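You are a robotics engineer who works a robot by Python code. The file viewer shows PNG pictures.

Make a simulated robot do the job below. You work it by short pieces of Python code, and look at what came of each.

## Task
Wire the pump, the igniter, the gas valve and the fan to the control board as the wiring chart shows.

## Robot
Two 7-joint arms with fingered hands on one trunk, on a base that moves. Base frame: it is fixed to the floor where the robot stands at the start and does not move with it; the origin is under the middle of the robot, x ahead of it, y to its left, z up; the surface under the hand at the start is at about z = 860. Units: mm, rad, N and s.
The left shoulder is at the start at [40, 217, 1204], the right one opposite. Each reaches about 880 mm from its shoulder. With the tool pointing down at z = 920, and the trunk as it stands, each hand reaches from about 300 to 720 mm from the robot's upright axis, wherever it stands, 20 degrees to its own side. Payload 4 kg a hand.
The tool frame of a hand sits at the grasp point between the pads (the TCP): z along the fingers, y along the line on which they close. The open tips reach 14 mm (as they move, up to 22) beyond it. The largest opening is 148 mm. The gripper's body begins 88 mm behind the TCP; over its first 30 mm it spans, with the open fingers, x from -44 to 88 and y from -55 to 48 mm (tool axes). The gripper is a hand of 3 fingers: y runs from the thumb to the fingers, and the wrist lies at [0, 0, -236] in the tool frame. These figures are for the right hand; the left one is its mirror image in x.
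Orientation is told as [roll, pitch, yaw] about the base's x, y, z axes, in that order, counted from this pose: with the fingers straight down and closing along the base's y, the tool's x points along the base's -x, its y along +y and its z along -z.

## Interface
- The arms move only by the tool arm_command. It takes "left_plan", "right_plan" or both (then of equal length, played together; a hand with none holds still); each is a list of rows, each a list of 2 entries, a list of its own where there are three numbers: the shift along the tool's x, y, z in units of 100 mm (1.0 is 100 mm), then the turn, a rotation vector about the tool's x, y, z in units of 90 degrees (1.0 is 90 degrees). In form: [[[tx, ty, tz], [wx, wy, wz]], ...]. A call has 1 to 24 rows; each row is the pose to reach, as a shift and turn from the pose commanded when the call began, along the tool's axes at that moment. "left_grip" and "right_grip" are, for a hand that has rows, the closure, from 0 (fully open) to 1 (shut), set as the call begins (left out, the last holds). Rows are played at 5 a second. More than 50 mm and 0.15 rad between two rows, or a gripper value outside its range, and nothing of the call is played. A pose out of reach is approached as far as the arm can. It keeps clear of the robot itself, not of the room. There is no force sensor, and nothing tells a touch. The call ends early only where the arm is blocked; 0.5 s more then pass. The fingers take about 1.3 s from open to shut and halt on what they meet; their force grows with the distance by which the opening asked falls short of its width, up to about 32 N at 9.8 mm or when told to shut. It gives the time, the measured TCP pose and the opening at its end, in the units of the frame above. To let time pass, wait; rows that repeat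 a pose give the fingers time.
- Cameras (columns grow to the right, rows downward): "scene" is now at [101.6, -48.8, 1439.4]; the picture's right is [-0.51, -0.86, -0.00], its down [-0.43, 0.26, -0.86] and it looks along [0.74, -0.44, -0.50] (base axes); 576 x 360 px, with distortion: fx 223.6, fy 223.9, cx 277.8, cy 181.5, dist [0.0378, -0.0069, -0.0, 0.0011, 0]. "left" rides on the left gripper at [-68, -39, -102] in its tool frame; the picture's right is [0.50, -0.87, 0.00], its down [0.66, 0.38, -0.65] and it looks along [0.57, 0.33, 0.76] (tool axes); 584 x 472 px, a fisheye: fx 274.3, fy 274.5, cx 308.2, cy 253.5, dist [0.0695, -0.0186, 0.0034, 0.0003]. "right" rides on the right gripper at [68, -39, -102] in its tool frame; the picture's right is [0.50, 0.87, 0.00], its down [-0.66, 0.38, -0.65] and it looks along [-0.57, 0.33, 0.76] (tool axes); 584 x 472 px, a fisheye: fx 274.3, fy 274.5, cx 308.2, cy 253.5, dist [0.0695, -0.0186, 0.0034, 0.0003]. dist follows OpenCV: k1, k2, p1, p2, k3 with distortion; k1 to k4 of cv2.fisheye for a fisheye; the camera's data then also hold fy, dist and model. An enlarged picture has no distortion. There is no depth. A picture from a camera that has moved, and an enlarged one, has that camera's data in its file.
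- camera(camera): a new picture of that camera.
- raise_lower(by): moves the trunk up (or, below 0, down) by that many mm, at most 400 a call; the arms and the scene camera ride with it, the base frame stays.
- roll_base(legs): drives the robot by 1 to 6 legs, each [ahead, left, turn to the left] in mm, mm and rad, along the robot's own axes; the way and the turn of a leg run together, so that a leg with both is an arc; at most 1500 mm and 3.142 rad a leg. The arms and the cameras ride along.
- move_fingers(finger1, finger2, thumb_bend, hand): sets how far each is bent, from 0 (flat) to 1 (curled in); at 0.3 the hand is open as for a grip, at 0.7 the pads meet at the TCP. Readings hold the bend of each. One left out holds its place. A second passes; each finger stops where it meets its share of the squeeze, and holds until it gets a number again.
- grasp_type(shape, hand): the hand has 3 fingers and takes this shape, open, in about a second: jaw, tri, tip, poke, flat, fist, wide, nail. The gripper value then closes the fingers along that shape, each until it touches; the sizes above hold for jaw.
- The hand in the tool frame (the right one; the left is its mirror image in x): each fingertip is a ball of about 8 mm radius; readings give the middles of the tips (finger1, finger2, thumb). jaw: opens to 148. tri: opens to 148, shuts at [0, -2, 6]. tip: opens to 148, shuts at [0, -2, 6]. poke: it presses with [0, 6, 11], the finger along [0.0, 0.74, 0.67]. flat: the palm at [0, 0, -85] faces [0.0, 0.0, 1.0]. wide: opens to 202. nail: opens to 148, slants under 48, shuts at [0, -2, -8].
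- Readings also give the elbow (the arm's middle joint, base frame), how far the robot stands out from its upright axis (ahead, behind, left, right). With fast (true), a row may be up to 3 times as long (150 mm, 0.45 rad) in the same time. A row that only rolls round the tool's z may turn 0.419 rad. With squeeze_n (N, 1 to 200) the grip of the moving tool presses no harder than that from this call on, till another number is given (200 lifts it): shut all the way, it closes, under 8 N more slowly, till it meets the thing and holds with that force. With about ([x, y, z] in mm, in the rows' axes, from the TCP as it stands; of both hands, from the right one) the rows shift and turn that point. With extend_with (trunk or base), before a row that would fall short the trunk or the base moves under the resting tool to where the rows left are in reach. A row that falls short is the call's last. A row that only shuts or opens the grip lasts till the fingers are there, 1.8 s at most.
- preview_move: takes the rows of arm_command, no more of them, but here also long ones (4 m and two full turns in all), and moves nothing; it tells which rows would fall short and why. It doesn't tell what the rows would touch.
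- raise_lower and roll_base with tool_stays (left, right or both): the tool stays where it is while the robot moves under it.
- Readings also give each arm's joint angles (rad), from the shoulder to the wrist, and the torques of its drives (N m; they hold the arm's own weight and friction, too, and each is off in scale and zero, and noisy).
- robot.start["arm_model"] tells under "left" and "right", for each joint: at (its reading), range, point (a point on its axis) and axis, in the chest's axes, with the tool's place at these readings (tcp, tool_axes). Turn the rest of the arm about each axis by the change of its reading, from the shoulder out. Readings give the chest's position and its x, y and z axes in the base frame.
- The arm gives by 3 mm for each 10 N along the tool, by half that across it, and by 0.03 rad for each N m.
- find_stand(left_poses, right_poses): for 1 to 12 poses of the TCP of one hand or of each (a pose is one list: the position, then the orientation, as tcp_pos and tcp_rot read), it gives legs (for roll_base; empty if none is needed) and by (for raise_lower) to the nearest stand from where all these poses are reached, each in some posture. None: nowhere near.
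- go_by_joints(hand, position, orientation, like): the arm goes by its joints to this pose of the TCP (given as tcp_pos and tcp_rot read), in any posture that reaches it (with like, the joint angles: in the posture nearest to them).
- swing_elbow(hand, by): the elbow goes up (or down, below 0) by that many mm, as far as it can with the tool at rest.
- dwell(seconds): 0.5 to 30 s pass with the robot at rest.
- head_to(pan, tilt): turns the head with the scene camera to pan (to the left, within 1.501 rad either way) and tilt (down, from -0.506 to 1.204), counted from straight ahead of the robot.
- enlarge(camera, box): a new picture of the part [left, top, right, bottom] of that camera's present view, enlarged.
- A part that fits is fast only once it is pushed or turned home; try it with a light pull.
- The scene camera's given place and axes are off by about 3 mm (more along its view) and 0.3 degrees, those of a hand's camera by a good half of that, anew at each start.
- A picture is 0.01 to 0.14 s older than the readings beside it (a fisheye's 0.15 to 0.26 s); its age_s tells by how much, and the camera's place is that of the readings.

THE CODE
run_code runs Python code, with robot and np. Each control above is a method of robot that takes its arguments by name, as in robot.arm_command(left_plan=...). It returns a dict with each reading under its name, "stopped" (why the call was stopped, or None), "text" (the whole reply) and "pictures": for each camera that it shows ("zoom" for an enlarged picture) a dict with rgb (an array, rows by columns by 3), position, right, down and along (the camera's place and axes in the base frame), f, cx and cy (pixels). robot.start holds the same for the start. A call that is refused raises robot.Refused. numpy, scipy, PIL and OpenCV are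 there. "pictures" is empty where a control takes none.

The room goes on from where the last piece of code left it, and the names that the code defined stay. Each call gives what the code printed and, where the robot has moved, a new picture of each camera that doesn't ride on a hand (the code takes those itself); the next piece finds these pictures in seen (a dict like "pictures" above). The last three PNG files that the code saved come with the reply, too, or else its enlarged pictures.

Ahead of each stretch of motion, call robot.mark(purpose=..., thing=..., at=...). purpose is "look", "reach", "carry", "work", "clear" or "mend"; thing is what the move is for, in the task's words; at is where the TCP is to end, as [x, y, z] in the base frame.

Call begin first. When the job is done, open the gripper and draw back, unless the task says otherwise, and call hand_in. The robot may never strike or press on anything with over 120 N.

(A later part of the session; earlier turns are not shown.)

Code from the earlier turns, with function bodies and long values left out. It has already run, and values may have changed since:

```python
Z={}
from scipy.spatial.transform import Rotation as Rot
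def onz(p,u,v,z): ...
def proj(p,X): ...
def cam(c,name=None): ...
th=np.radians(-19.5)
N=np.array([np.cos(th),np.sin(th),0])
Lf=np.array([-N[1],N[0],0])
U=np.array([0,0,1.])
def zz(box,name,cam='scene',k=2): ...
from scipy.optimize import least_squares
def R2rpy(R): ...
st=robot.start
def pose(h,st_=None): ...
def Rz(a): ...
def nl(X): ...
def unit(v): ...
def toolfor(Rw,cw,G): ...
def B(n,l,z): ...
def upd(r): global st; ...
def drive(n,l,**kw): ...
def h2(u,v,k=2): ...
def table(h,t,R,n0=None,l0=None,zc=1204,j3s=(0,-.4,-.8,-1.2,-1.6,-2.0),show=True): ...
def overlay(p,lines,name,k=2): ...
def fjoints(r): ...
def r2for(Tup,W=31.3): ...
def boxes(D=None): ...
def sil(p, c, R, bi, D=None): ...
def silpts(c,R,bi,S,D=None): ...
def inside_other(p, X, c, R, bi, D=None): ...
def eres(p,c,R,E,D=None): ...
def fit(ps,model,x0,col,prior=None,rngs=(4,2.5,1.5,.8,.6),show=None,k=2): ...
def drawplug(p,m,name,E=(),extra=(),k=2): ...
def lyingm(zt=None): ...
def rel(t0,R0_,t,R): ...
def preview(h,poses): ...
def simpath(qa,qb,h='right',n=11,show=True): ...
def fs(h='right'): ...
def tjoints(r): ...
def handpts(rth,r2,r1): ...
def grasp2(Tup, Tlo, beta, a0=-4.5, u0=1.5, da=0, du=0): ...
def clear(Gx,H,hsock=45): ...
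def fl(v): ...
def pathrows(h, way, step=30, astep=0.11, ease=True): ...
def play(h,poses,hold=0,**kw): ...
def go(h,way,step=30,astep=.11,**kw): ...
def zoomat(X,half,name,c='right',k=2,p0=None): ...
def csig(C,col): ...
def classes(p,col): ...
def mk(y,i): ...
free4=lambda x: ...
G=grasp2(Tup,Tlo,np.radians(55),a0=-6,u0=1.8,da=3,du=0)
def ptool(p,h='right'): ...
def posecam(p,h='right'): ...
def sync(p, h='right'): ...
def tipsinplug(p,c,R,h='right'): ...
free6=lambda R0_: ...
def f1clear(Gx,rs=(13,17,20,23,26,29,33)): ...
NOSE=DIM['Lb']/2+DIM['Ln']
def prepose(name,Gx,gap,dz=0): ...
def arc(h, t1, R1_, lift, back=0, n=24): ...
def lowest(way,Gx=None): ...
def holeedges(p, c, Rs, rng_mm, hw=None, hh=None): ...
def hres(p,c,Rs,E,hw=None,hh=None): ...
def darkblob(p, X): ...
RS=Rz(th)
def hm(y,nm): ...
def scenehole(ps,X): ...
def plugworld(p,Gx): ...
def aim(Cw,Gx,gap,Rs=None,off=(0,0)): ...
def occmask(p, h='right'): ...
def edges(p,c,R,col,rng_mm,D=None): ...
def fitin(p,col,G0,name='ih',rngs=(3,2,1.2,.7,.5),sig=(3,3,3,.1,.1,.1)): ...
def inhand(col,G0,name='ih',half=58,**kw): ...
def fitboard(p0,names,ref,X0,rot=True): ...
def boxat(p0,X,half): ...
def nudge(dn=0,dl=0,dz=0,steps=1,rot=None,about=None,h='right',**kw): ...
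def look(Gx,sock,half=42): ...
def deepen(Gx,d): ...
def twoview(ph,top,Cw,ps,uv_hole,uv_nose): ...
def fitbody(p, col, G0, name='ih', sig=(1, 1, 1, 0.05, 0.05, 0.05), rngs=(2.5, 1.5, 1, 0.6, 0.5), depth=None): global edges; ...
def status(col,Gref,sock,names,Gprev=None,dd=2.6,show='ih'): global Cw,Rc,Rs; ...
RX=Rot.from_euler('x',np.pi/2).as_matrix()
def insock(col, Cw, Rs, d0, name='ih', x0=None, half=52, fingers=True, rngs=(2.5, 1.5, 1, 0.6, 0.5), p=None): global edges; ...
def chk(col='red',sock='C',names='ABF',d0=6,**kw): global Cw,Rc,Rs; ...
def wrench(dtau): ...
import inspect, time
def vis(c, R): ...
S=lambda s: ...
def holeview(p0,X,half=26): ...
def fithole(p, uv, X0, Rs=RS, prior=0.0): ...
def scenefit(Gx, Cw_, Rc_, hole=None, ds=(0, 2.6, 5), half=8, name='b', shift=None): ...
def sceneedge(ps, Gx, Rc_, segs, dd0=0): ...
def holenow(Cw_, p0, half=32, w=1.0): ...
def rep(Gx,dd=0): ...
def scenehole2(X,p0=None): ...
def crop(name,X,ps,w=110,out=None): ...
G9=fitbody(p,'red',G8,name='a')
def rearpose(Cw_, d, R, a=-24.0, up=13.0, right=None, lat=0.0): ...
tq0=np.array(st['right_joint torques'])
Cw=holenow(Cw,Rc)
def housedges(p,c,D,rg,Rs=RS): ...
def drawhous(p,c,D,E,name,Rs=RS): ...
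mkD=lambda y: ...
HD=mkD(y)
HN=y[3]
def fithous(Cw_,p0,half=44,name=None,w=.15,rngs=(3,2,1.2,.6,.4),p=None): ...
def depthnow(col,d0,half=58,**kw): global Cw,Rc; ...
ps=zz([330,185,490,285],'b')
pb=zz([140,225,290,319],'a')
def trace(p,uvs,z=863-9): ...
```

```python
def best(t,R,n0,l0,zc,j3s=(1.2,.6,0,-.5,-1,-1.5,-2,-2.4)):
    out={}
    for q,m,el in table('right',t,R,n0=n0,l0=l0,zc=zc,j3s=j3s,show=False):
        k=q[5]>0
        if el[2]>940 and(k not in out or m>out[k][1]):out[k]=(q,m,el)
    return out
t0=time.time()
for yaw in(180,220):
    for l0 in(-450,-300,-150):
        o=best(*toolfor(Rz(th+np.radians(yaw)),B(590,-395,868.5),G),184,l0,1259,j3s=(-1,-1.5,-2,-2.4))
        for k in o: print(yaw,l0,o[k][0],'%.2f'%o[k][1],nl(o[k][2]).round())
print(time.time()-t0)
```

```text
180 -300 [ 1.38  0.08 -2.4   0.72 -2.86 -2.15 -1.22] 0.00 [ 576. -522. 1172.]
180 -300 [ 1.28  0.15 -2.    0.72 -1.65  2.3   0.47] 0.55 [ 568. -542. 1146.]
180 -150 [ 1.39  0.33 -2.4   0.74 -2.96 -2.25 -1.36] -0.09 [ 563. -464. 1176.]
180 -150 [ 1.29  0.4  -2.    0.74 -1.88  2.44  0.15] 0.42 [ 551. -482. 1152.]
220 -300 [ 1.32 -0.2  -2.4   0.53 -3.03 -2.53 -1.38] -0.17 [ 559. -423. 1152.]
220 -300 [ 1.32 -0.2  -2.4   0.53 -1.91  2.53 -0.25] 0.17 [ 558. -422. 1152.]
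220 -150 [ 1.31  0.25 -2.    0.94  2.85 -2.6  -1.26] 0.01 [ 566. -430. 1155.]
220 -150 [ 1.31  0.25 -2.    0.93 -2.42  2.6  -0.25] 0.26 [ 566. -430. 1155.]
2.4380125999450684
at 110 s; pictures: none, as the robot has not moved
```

```python
GI=G9;print(GI[1],GI[0].T.ravel());f1clear(GI,rs=(24,33))
for d in(0,-70,-140,-220):
    print('socket - base',d)
    for q,m,el in table('right',*aim(B(926,-161,912),GI,5),n0=184,l0=-161-d,zc=1259,j3s=(-.3,-.6,-.9,-1.2),show=False):
        if q[5]>0:print('   ',q,'%.2f'%m,nl(el).round())
```

```text
[-13.46   2.27  12.74] [ 0.6   0.28  0.75  0.67 -0.69 -0.27  0.44  0.66 -0.61]
wrist elevation 16.0, lean 50.9
24 tip [18.35 17.95 25.57] face, own, next housing [-0.25  3.18 -1.86]
33 tip [24.32 20.03 31.98] face, own, next housing [-6.22  9.88 -1.47]
socket - base 0
    [ 0.59  0.04 -0.3   1.17 -2.36  0.71 -1.73] 0.44 [ 450. -382.  974.]
    [ 0.66  0.19 -0.6   1.17 -2.24  0.5  -1.45] 0.59 [ 464. -427.  991.]
    [ 0.77  0.3  -0.9   1.17 -2.24  0.31 -1.09] 0.63 [ 482. -460. 1018.]
    [ 0.9   0.37 -1.2   1.17 -2.62  0.15 -0.39] 0.24 [ 503. -480. 1051.]
socket - base -70
    [ 0.59  0.18 -0.3   1.19 -2.18  0.74 -1.82] 0.59 [ 446. -364.  977.]
    [ 0.66  0.33 -0.6   1.19 -1.99  0.52 -1.63] 0.73 [ 456. -406.  998.]
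    [ 0.77  0.43 -0.9   1.19 -1.81  0.3  -1.45] 0.83 [ 472. -437. 1028.]
    [ 0.9   0.5  -1.2   1.19 -1.66  0.1  -1.29] 0.90 [ 489. -456. 1061.]
socket - base -140
    [ 0.6   0.32 -0.3   1.16 -1.97  0.78 -1.96] 0.72 [ 442. -341.  988.]
    [ 0.67  0.45 -0.6   1.16 -1.69  0.55 -1.87] 0.85 [ 449. -379. 1012.]
    [ 0.77  0.55 -0.9   1.15 -1.34  0.35 -1.9 ] 0.95 [ 461. -405. 1042.]
    [ 0.9   0.61 -1.2   1.15 -0.71  0.2  -2.25] 0.75 [ 475. -421. 1073.]
socket - base -220
    [ 0.63  0.44 -0.3   1.04 -1.72  0.85 -2.19] 0.81 [ 442. -304. 1009.]
    [ 0.7   0.56 -0.6   1.04 -1.37  0.66 -2.19] 0.81 [ 445. -334. 1032.]
    [ 0.79  0.64 -0.9   1.04 -0.96  0.51 -2.32] 0.68 [ 453. -356. 1059.]
    [ 0.91  0.7  -1.2   1.04 -0.46  0.42 -2.59] 0.41 [ 463. -368. 1087.]
at 110 s; pictures: none, as the robot has not moved
```

```python
for n0,l0,zc in((184,-100,1259),(225,-100,1259),(225,-30,1259),(225,-30,1204),(225,-160,1259)):
    print(n0,l0,zc)
    for yaw,X in((137,B(543,-435,868.5)),(180,B(575,-402,868.5)),(220,B(580,-395,868.5))):
        o=best(*toolfor(Rz(th+np.radians(yaw)),X,G),n0,l0,zc,j3s=(-1,-1.5,-2,-2.3))
        if True in o: print('  ',yaw,o[True][0],'%.2f'%o[True][1],nl(o[True][2]).round())
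    for l in(-161,-25):
        for q,m,el in table('right',*aim(B(926,l,912),GI,5),n0=n0,l0=l0,zc=zc,j3s=(-.6,),show=False):
            if q[5]>0:print('   sock',l,q,'%.2f'%m,nl(el).round())
p=robot.start['pictures']['scene']
for uv in[(270,683),(330,675),(985,548),(1040,535)]:print(uv,nl(onz(p,*h2(*uv),852-25)).round())
```

```text
184 -100 1259
   137 [ 1.02  0.98 -1.5   1.11 -1.59  2.07  0.84] 0.79 [ 415. -602. 1144.]
   180 [ 1.29  0.52 -2.    0.79 -1.94  2.45  0.08] 0.41 [ 535. -471. 1157.]
   220 [ 1.31  0.38 -2.    1.04 -2.43  2.56 -0.23] 0.31 [ 556. -424. 1161.]
   sock -161 [ 0.66  0.31 -0.6   1.19 -2.02  0.52 -1.6 ] 0.71 [ 457. -409.  997.]
   sock -25 [ 0.68  0.02 -0.6   1.08 -2.45  0.47 -1.33] 0.41 [ 472. -307.  993.]
225 -100 1259
   137 [ 0.97  1.1  -1.5   1.31 -1.52  1.94  0.95] 0.92 [ 422. -626. 1154.]
   180 [ 1.31  0.65 -2.    1.1  -1.8   2.25  0.36] 0.57 [ 555. -515. 1170.]
   220 [ 1.32  0.47 -2.    1.29 -2.33  2.47  0.  ] 0.39 [ 586. -457. 1166.]
   sock -161 [ 0.55  0.37 -0.6   1.41 -2.24  0.53 -1.36] 0.62 [ 466. -431.  979.]
   sock -25 [ 0.57  0.06 -0.6   1.31 -2.68  0.56 -1.15] 0.18 [ 480. -321.  966.]
225 -30 1259
   137 [ 0.97  1.09 -1.5   1.05 -1.68  2.19  0.62] 0.67 [ 424. -555. 1153.]
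   180 [ 1.29  0.71 -2.    0.95 -1.97  2.38  0.08] 0.48 [ 542. -462. 1168.]
   220 [ 1.32  0.6  -2.    1.27 -2.44  2.48 -0.14] 0.38 [ 566. -428. 1171.]
   sock -161 [ 0.56  0.51 -0.6   1.38 -1.9   0.51 -1.6 ] 0.91 [ 457. -408.  997.]
   sock -25 [ 0.56  0.22 -0.6   1.39 -2.49  0.55 -1.23] 0.38 [ 474. -309.  969.]
225 -30 1204
   137 [ 1.07  1.18 -1.5   1.2  -1.7   2.26  0.69] 0.61 [ 409. -571. 1129.]
   180 [ 1.41  0.79 -2.    1.11 -2.02  2.49  0.1 ] 0.37 [ 533. -484. 1150.]
   220 [ 1.58  0.57 -2.3   1.4  -2.06  2.28  0.01] 0.27 [ 581. -424. 1190.]
   sock -161 [ 0.61  0.56 -0.6   1.52 -2.11  0.59 -1.34] 0.75 [ 465. -424.  959.]
   sock -25 [ 0.61  0.25 -0.6   1.52 -2.63  0.71 -1.09] 0.23 [ 487. -320.  927.]
225 -160 1259
   137 [ 0.97  1.06 -1.5   1.47 -1.45  1.77  1.18] 1.04 [ 431. -679. 1147.]
   180 [ 1.32  0.58 -2.    1.17 -1.69  2.15  0.55] 0.57 [ 570. -551. 1169.]
   220 [ 1.32  0.35 -2.    1.26 -2.25  2.46  0.1 ] 0.40 [ 600. -475. 1162.]
   sock -161 [ 0.56  0.24 -0.6   1.39 -2.47  0.55 -1.24] 0.40 [ 473. -444.  969.]
   sock -25 [ 0.59 -0.08 -0.6   1.2  -2.81  0.52 -1.1 ] 0.05 [ 485. -330.  973.]
(270, 683) [459. 272. 827.]
(330, 675) [453. 204. 827.]
(985, 548) [ 451. -762.  827.]
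(1040, 535) [ 456. -871.  827.]
at 110 s; pictures: none, as the robot has not moved
```

```python
t,R=pose('right')
way=[(t+B(-14,-22,1),R),(t+B(-30,-58,8),R),(t+B(-55,-85,35),R),(t+B(-105,-100,85),R)]
robot.mark(purpose='clear',thing='red plug in the pump socket',at=fl(way[-1][0]))
r=go('right',way,step=26);print(r['stopped'])
x,Gi=depthnow('red',10,half=36)
zz([200,160,360,260],'b')
```

```text
t 112.9 at [ 775.72   26.88 1005.4 ] err [-1.03 -1.41 -1.4 ] rot err deg [-0. -0. -0.] q [ 0.37  0.24 -0.35  1.94  0.92 -1.05  2.46] elbow z 937.4
None
housing n 67 rms 0.061 [925.28 134.   912.83] moved [-0.12 -0.55  0.93]
fit n [80] rms [0.03]
depth 9.4 off [-0.5   0.01] turn [-1.57 -0.85  4.43] tips (a,up,right) [-116.01   96.93  119.46 -147.64   59.19   91.52 -137.29   94.51   90.82]
at 113 s; pictures: scene, araw.png, a0.png, b.png
```

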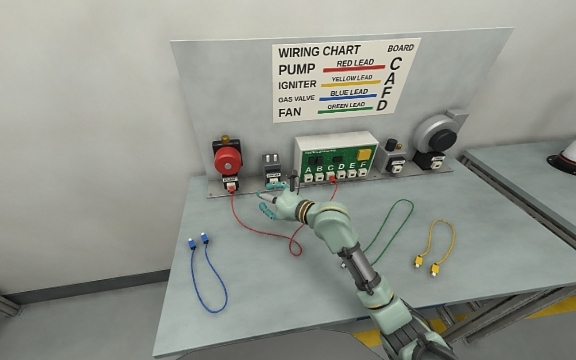

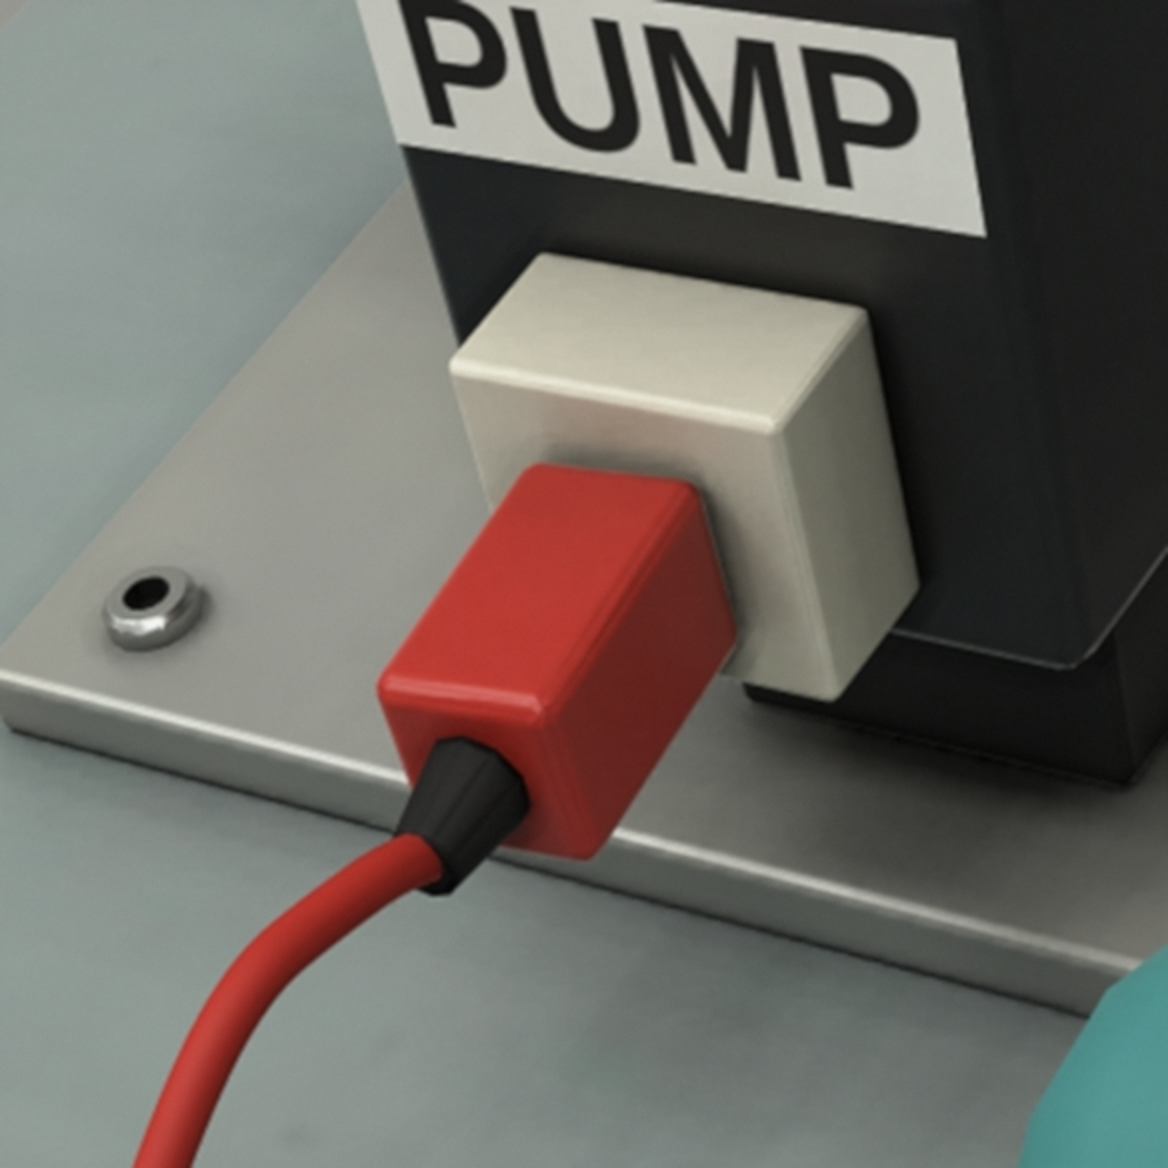

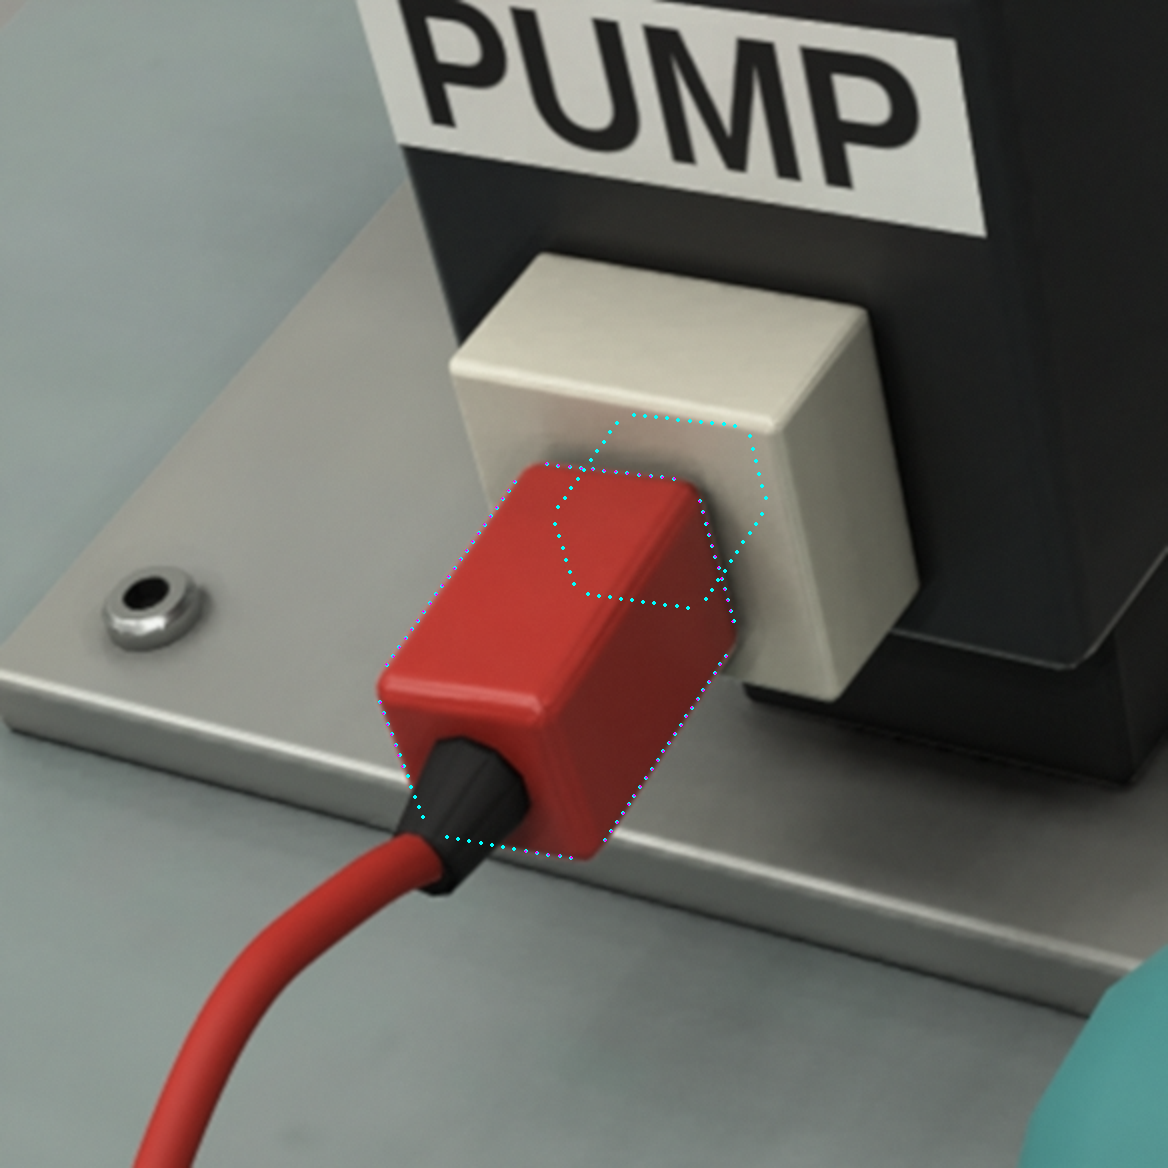

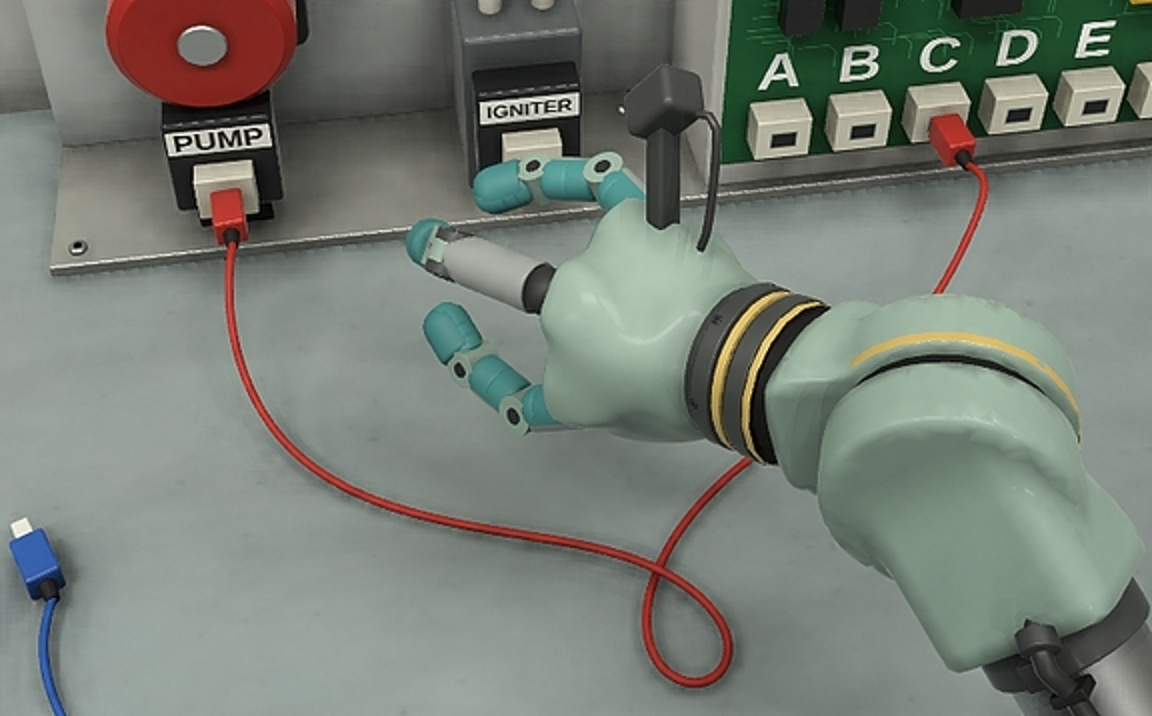

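```python
def scenehous(X,half=9,guess=None,name=None):
    p0=robot.camera(camera='scene')['pictures']['scene'];c=X-(U*9 if guess is None else guess)+N*HN
    u,v=proj(p0,c-N*8)[0];ps=dict(robot.enlarge(camera='scene',box=fl([u-half*1.6,v-half,u+half*1.6,v+half]))['pictures']['zoom'])
    d=unit(c-ps['position']);e1=unit(np.cross(d,U));e2=np.cross(d,e1);M=np.c_[e1,e2]
    for rg in(4,3,2,1.2,.8):
        E=housedges(ps,c,HD,rg);r_=least_squares(lambda y:np.r_[eres(ps,c+M@y+N*HD['Lb']/2,RS,E,HD),y*.01],[0,0],loss='soft_l1',f_scale=rg/6);c=c+M@r_.x
    if name:drawhous(ps,c,HD,E,name)
    sh=X+N*HN-c;print('scene housing n',len(E),'rms %.2f'%np.sqrt(np.mean(r_.fun**2)),'shift',nl(sh));ps['position']=ps['position']+sh;return ps
def twofit(col,X,ph=None,d0=9.7,name='t',guess=None):
    ps=scenehous(X,guess=guess);views=[ps]+([{k:v for k,v in ph.items() if k[0]!='_'}] if ph is not None else [])
    def model(x):
        R=Rot.from_rotvec(RS@x[3:6]).as_matrix()@RS@RX;return X+RS[:,1]*x[1]+RS[:,2]*x[2]+R[:,0]*(x[0]-NOSE),R
    global edges
    old=edges;edges=lambda *a,**k:[e_ for e_ in old(*a,**k) if e_[0]==0]
    try: x=fit(views,model,np.r_[d0,0,0,0,0,0],col,rngs=(3.5,2.5,1.5,1,.7),show=name,prior=lambda y:np.r_[y[1]*(.05 if ph is not None else .5),y[2]*(.05 if ph is not None else 3),y[3:]*.5])
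    finally: edges=old
    print('depth %.2f off'%x[0],x[1:3],'turn',np.degrees(x[3:]));return x
twofit('red',Cw,Z['araw'],name='t');twofit('red',B(926,-250,912),name='c')
```

```text
scene housing n 73 rms 0.22 shift [0.36 0.16 9.42]
fit n [61, 78] rms [0.16, 0.06]
depth 9.68 off [-0.42 -0.07] turn [-2.75 -1.82  3.67]
scene housing n 73 rms 0.12 shift [-1.22  3.31  5.89]
fit n [80] rms [0.14]
depth 5.08 off [0.24 0.01] turn [ 2.76 -2.43  6.25]
at 113 s; pictures: t0.png, t1.png, c0.png
```

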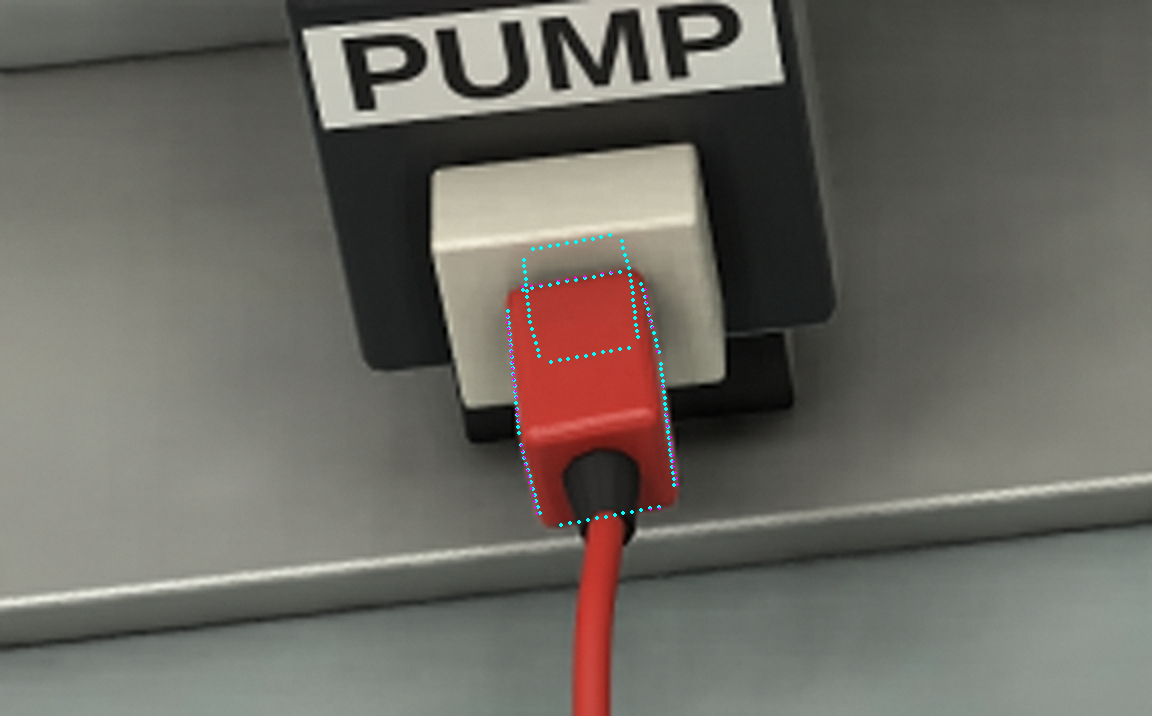

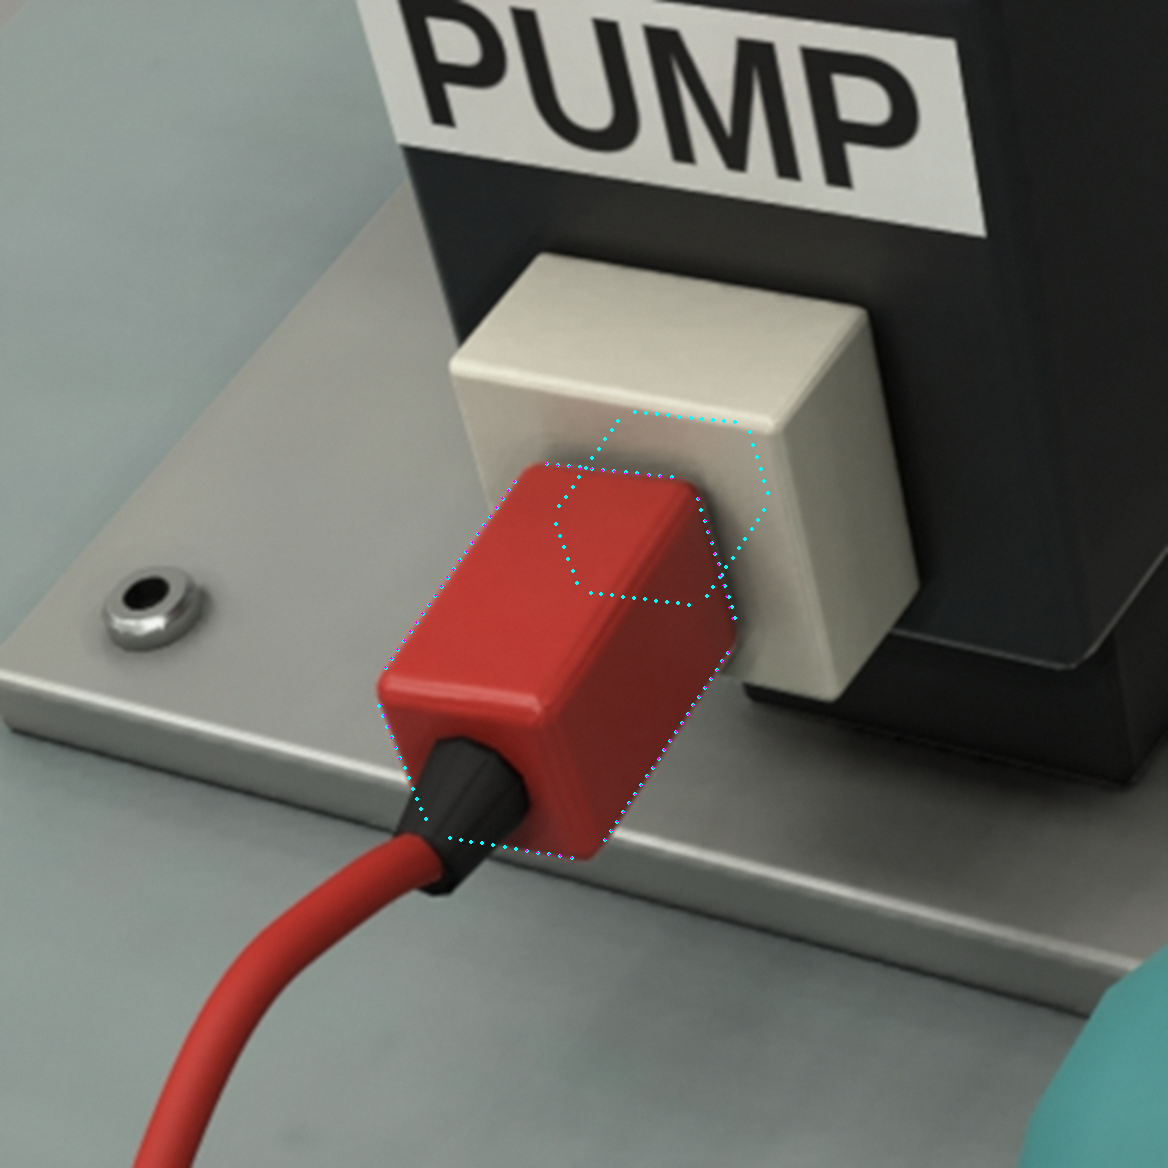

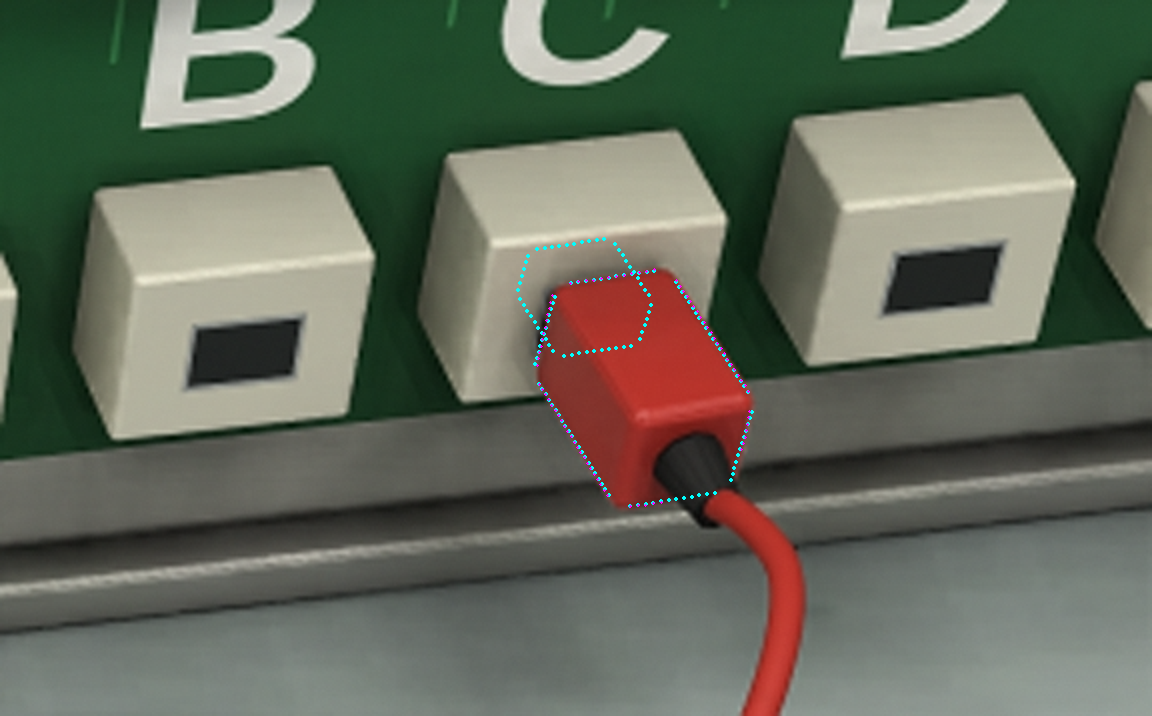

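```python
def sceneboard(X,half=11):
    # scene zoom on a board socket, registered by the holes on both sides
    p0=robot.camera(camera='scene')['pictures']['scene'];u,v=proj(p0,X-U*9-N*8)[0];ps=dict(robot.enlarge(camera='scene',box=fl([u-half*1.6,v-half,u+half*1.6,v+half]))['pictures']['zoom'])
    a,b=scenehole(ps,X+Lf*44-U*9),scenehole(ps,X-Lf*44-U*9);print('pitch',nl(a-b)/2,'shift',nl(X-(a+b)/2));ps['position']=ps['position']+X-(a+b)/2;return ps
def multifit(col,X,views,d0=9,name='t',wz=3,wl=.5):
    def model(x):
        R=Rot.from_rotvec(RS@x[3:6]).as_matrix()@RS@RX;return X+RS[:,1]*x[1]+RS[:,2]*x[2]+R[:,0]*(x[0]-NOSE),R
    global edges
    old=edges;edges=lambda *a,**k:[e_ for e_ in old(*a,**k) if e_[0]==0]
    try: x=fit(views,model,np.r_[d0,0,0,0,0,0],col,rngs=(3.5,2.5,1.5,1,.7),show=name,prior=lambda y:np.r_[y[1]*wl,y[2]*wz,y[3:]*.5])
    finally: edges=old
    print('depth %.2f off'%x[0],x[1:3],'turn',np.degrees(x[3:]));return x
XC=B(926,-250,912);ps=sceneboard(XC);multifit('red',XC,[ps],name='c');drawhous(ps,XC+N*HN,HD,[],'h')
Rc=cam('right','r')
```

```text
pitch [-0.   44.66  0.  ] shift [-0.    4.97  8.86]
fit n [79] rms [0.18]
depth 9.53 off [-0.01  0.01] turn [ 3.27 -3.23  6.98]
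at 113 s; pictures: c0.png, h.png, r.png
```

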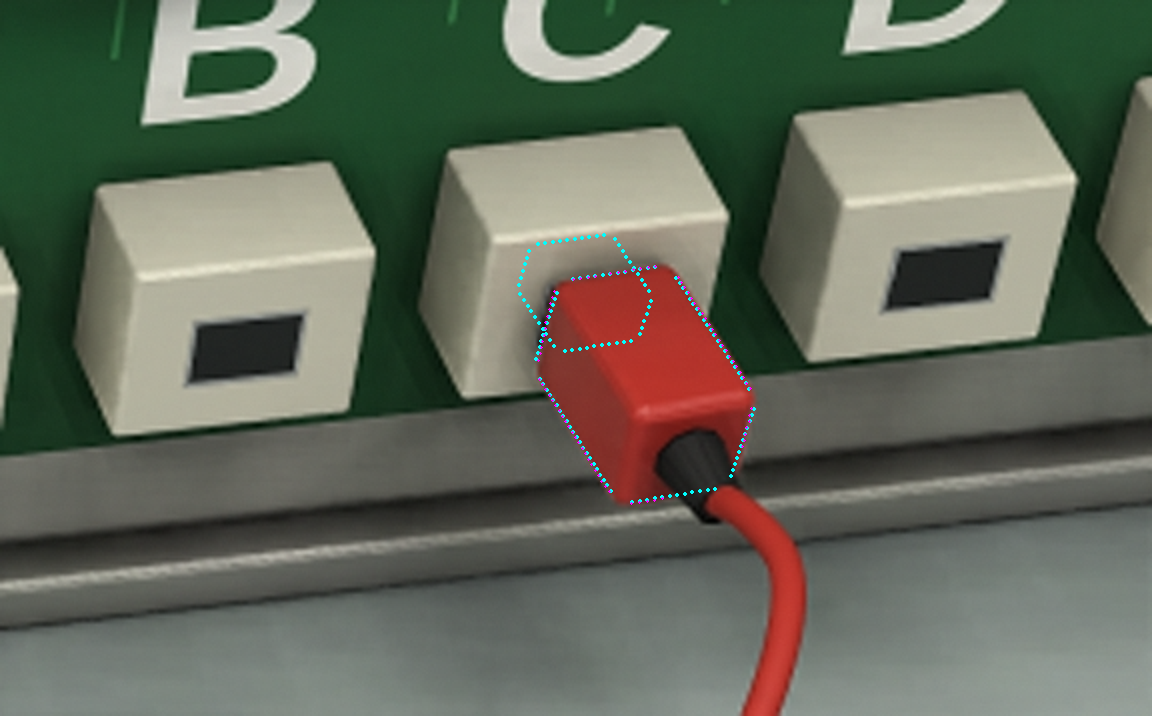

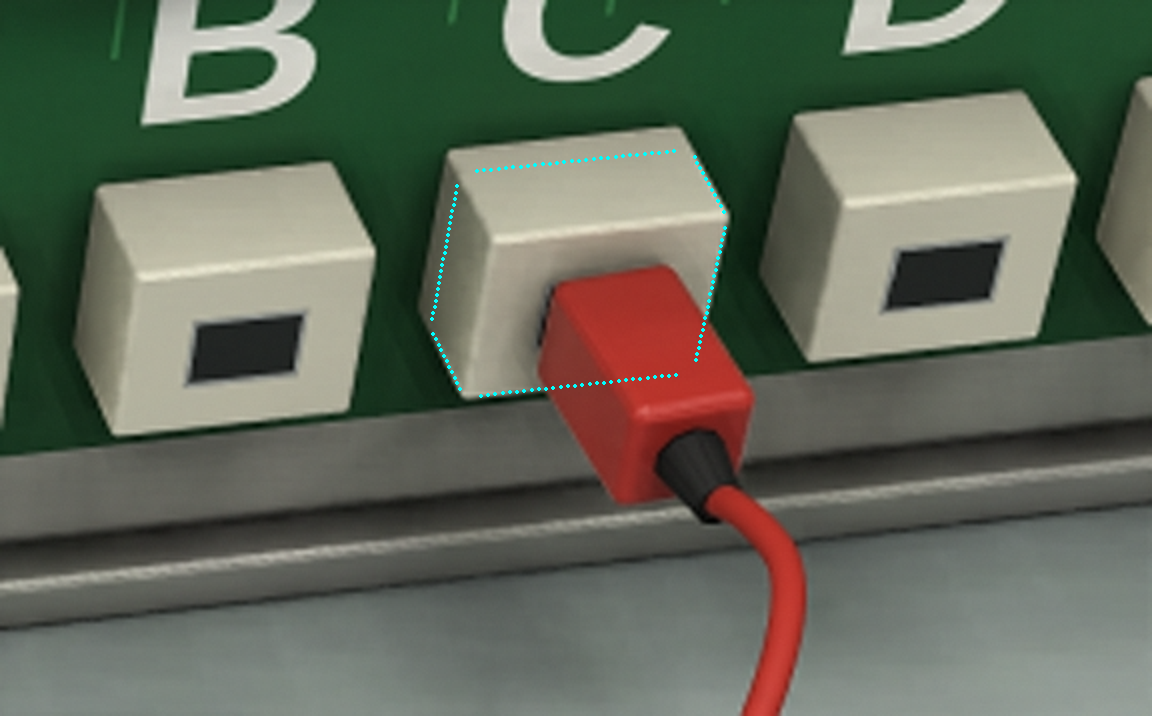

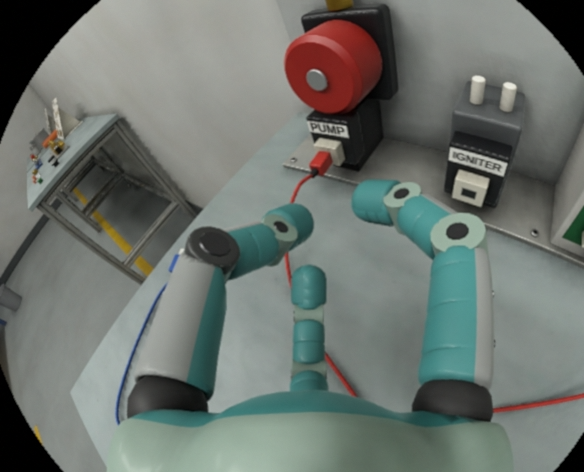

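```python
cw=B(543,-435,868.5);yw=th+np.radians(137)
tp,Rp=toolfor(Rz(yw),cw+Rz(yw)[:,1]*2.2,G);thov=tp+U*75-Rz(yw)[:,0]*65
print(vis(G[1]+G[0]@np.array([65,-2.2,-75]),G[0]))
robot.mark(purpose='reach',thing='first plug of the yellow lead',at=fl(tp))
r=drive(215,-35);print(r['stopped'],nl(pose('right')[0]))
sols=table('right',thov,Rp,j3s=(-1,-1.3,-1.6))
qh=[s_[0] for s_ in sols if s_[0][5]>0][1];simpath(np.array(st['right_joint angles']),qh)
```

```text
(np.float64(1.0), array([280., 162.]))
base [219.09 -30.94   0.  ] -19.48056503444799
None [ 810.79  -73.04 1003.5 ]
    [ 1.09  1.01 -1.3   0.76 -2.82 -2.96 -0.39] margin -0.10 elbow [ 459. -542. 1166.]
    [ 1.09  1.01 -1.3   0.76 -2.46  2.96 -0.03] margin -0.10 elbow [ 459. -542. 1166.]
    [ 1.21  1.02 -1.6   0.76 -2.91 -2.69 -0.69] margin -0.05 elbow [ 465. -543. 1183.]
    [ 1.21  1.02 -1.6   0.76 -2.05  2.69  0.17] margin 0.17 elbow [ 465. -543. 1183.]
0.0 [ 809.  -72. 1007.] z [ 0.75  0.61 -0.27] wrist [ 633. -216. 1070.] elbow [ 413. -323.  935.] dev 0
0.1 [ 858.  -91. 1037.] z [ 0.85  0.52 -0.09] wrist [ 659. -214. 1059.] elbow [ 437. -347.  954.] dev 59
0.2 [ 881.  -99. 1070.] z [0.85 0.52 0.1 ] wrist [ 682. -222. 1046.] elbow [ 457. -371.  975.] dev 98
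0.3 [ 878.  -94. 1091.] z [0.74 0.63 0.25] wrist [ 704. -242. 1033.] elbow [ 473. -395.  999.] dev 109
0.4 [ 853.  -86. 1082.] z [0.55 0.79 0.26] wrist [ 724. -273. 1022.] elbow [ 485. -419. 1025.] dev 87
0.5 [ 815.  -95. 1040.] z [0.32 0.94 0.11] wrist [ 740. -317. 1015.] elbow [ 493. -442. 1052.] dev 39
0.6 [ 772. -138.  980.] z [ 0.09  0.99 -0.14] wrist [ 752. -371. 1014.] elbow [ 497. -464. 1080.] dev 18
0.7 [ 725. -219.  928.] z [-0.13  0.91 -0.4 ] wrist [ 756. -433. 1021.] elbow [ 495. -486. 1107.] dev 59
0.8 [ 676. -321.  906.] z [-0.32  0.77 -0.55] wrist [ 751. -502. 1036.] elbow [ 490. -506. 1134.] dev 68
0.9 [ 627. -418.  918.] z [-0.46  0.66 -0.6 ] wrist [ 736. -573. 1059.] elbow [ 480. -525. 1160.] dev 44
1.0 [ 586. -494.  952.] z [-0.52  0.63 -0.57] wrist [ 708. -643. 1087.] elbow [ 465. -543. 1183.] dev 0
at 115 s; pictures: scene
```

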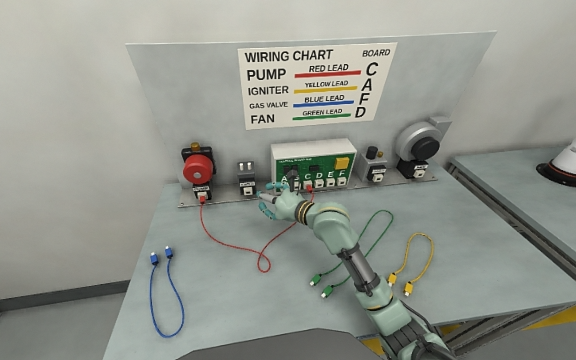

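```python
q0=np.array(st['right_joint angles']);thov=tp+U*42-Rz(yw)[:,0]*45
table('right',thov,Rp,j3s=(-1.3,-1.6))
for X,dy in((B(590,-400,985),-10),(B(600,-370,985),-25)):
    RM=Rz(np.radians(dy))@Rp;sols=[s_ for s_ in table('right',X,RM,j3s=(-1.4,),show=False) if s_[0][5]>0];print(nl(X),dy,sols[0][0]);simpath(q0,sols[0][0])
```

```text
[ 1.    1.03 -1.3   0.85 -3.1  -2.62 -0.69] margin -0.24 elbow [ 445. -547. 1152.]
    [ 1.    1.03 -1.3   0.85 -2.12  2.62  0.3 ] margin 0.24 elbow [ 445. -547. 1152.]
    [ 1.14  1.04 -1.6   0.85 -3.08 -2.45 -0.87] margin -0.22 elbow [ 453. -548. 1171.]
    [ 1.14  1.04 -1.6   0.85 -1.84  2.46  0.37] margin 0.41 elbow [ 453. -548. 1171.]
[ 590. -400.  985.] -10 [ 1.14  1.18 -1.4   1.31 -1.52  2.12  1.09]
0.0 [ 809.  -72. 1007.] z [ 0.75  0.61 -0.27] wrist [ 633. -216. 1070.] elbow [ 413. -323.  935.] dev 0
0.1 [ 848.  -94. 1047.] z [ 0.84  0.54 -0.1 ] wrist [ 651. -221. 1071.] elbow [ 434. -353.  954.] dev 60
0.2 [ 866. -109. 1092.] z [0.84 0.53 0.09] wrist [ 667. -233. 1070.] elbow [ 451. -383.  977.] dev 108
0.3 [ 862. -112. 1128.] z [0.76 0.59 0.25] wrist [ 682. -252. 1069.] elbow [ 464. -413. 1002.] dev 138
0.4 [ 841. -109. 1145.] z [0.61 0.72 0.32] wrist [ 696. -279. 1069.] elbow [ 472. -441. 1030.] dev 146
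0.5 [ 807. -110. 1135.] z [0.42 0.86 0.27] wrist [ 708. -314. 1071.] elbow [ 475. -468. 1059.] dev 131
0.6 [ 769. -127. 1101.] z [0.23 0.97 0.11] wrist [ 716. -355. 1075.] elbow [ 473. -493. 1088.] dev 98
0.7 [ 728. -169. 1056.] z [ 0.04  0.99 -0.11] wrist [ 719. -402. 1082.] elbow [ 466. -517. 1117.] dev 57
0.8 [ 686. -235. 1013.] z [-0.12  0.93 -0.34] wrist [ 715. -455. 1092.] elbow [ 454. -538. 1145.] dev 21
0.9 [ 640. -317.  988.] z [-0.27  0.82 -0.5 ] wrist [ 704. -511. 1105.] elbow [ 437. -558. 1172.] dev 5
1.0 [ 590. -400.  985.] z [-0.4   0.71 -0.57] wrist [ 684. -568. 1120.] elbow [ 415. -575. 1195.] dev 0
[ 600. -370.  985.] -25 [ 1.1   1.28 -1.4   1.5  -1.23  1.7   1.48]
0.0 [ 809.  -72. 1007.] z [ 0.75  0.61 -0.27] wrist [ 633. -216. 1070.] elbow [ 413. -323.  935.] dev 0
0.1 [ 842.  -94. 1043.] z [ 0.83  0.55 -0.13] wrist [ 647. -223. 1073.] elbow [ 432. -357.  954.] dev 53
0.2 [ 858. -111. 1082.] z [0.84 0.53 0.03] wrist [ 659. -237. 1074.] elbow [ 447. -390.  977.] dev 98
0.3 [ 858. -119. 1116.] z [0.79 0.58 0.17] wrist [ 671. -257. 1075.] elbow [ 457. -422. 1004.] dev 128
0.4 [ 842. -122. 1136.] z [0.68 0.68 0.25] wrist [ 681. -283. 1076.] elbow [ 463. -453. 1032.] dev 141
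0.5 [ 815. -127. 1135.] z [0.54 0.81 0.24] wrist [ 688. -317. 1078.] elbow [ 463. -482. 1062.] dev 135
0.6 [ 781. -141. 1114.] z [0.38 0.92 0.13] wrist [ 692. -357. 1083.] elbow [ 458. -509. 1093.] dev 112
0.7 [ 743. -172. 1079.] z [ 0.22  0.97 -0.04] wrist [ 691. -402. 1089.] elbow [ 447. -533. 1123.] dev 79
0.8 [ 701. -224. 1038.] z [ 0.07  0.97 -0.25] wrist [ 684. -451. 1098.] elbow [ 431. -555. 1152.] dev 43
0.9 [ 654. -293. 1005.] z [-0.07  0.9  -0.44] wrist [ 670. -504. 1108.] elbow [ 409. -574. 1179.] dev 14
1.0 [ 600. -370.  985.] z [-0.2   0.79 -0.57] wrist [ 648. -557. 1120.] elbow [ 383. -590. 1204.] dev 0
at 115 s; pictures: none, as the robot has not moved
```

```python
XM=B(585,-415,978);RM=Rz(np.radians(-8))@Rp;qM=[s_ for s_ in table('right',XM,RM,j3s=(-1.45,),show=False) if s_[0][5]>0][0][0]
r=upd(robot.go_by_joints(hand='right',position=fl(XM),orientation=fl(R2rpy(RM)),like=fl(qM)));print(r['stopped'],nl(pose('right')[0]),st['right_joint angles'],st['time_s'])
Rc=cam('right','r')
p=zoomat((cw+B(572,-406,868.5))/2,50,'araw',p0=Rc)
```

```text
None [ 584.33 -414.95  978.4 ] [1.159, 1.183, -1.44, 1.295, -1.55, 2.161, 1.007] 120.4
at 120 s; pictures: scene, r.png, araw.png
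```

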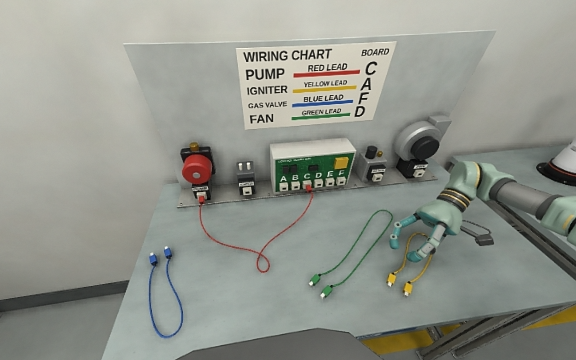

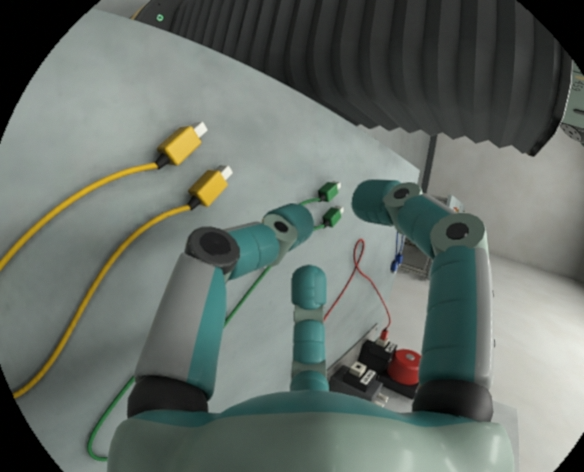

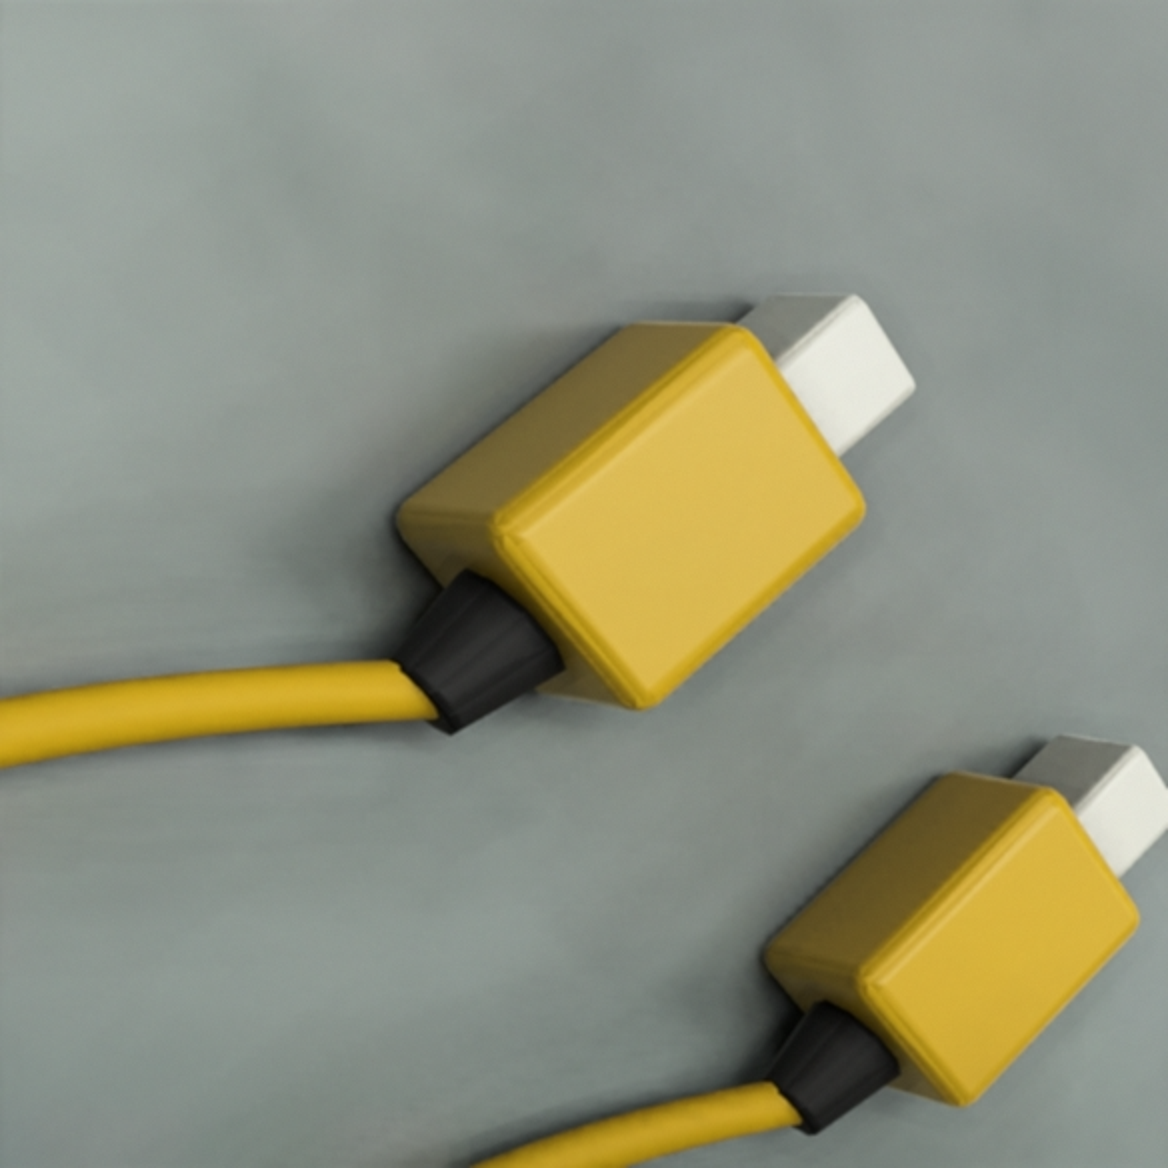

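```python
def initplug(p,uv_top,uv_nose,z=868.3):
    a=onz(p,*h2(*uv_top),z+7.7);b=onz(p,*h2(*uv_nose),z+5.7);d=b-a;return np.r_[a[:2],z,np.arctan2(d[1],d[0])]
def showx(x):print(nl(x[:3]),'yaw %.1f'%np.degrees(x[3]-th))
x2=fit([p],free4,initplug(p,(683,515),(845,370)),'yellow',show='a',prior=lambda y:[(y[2]-868.3)*.02]);showx(x2)
x1=fit([p],free4,initplug(p,(1003,945),(1125,805)),'yellow',prior=lambda y:[(y[2]-868.3)*.02]);showx(x1)
print(np.linalg.norm(x1[:3]-x2[:3]))
ps=zoomat(x2[:3]-U*9,12,'b','scene')
xs=fit([ps],free4,x2-np.r_[U*9,0],'yellow',show='b',rngs=(9,6,4,2,1),prior=lambda y:[(y[2]-859.3)*20]);showx(xs)
```

```text
fit n [94] rms [0.08]
[ 547.86 -423.68  869.98] yaw 135.7
fit n [97] rms [0.09]
[ 576.27 -394.49  869.51] yaw 135.4
40.731864841875925
fit n [17] rms [0.48]
[ 540.35 -437.38  859.3 ] yaw 103.3
at 120 s; pictures: a0.png, b.png, b0.png
```

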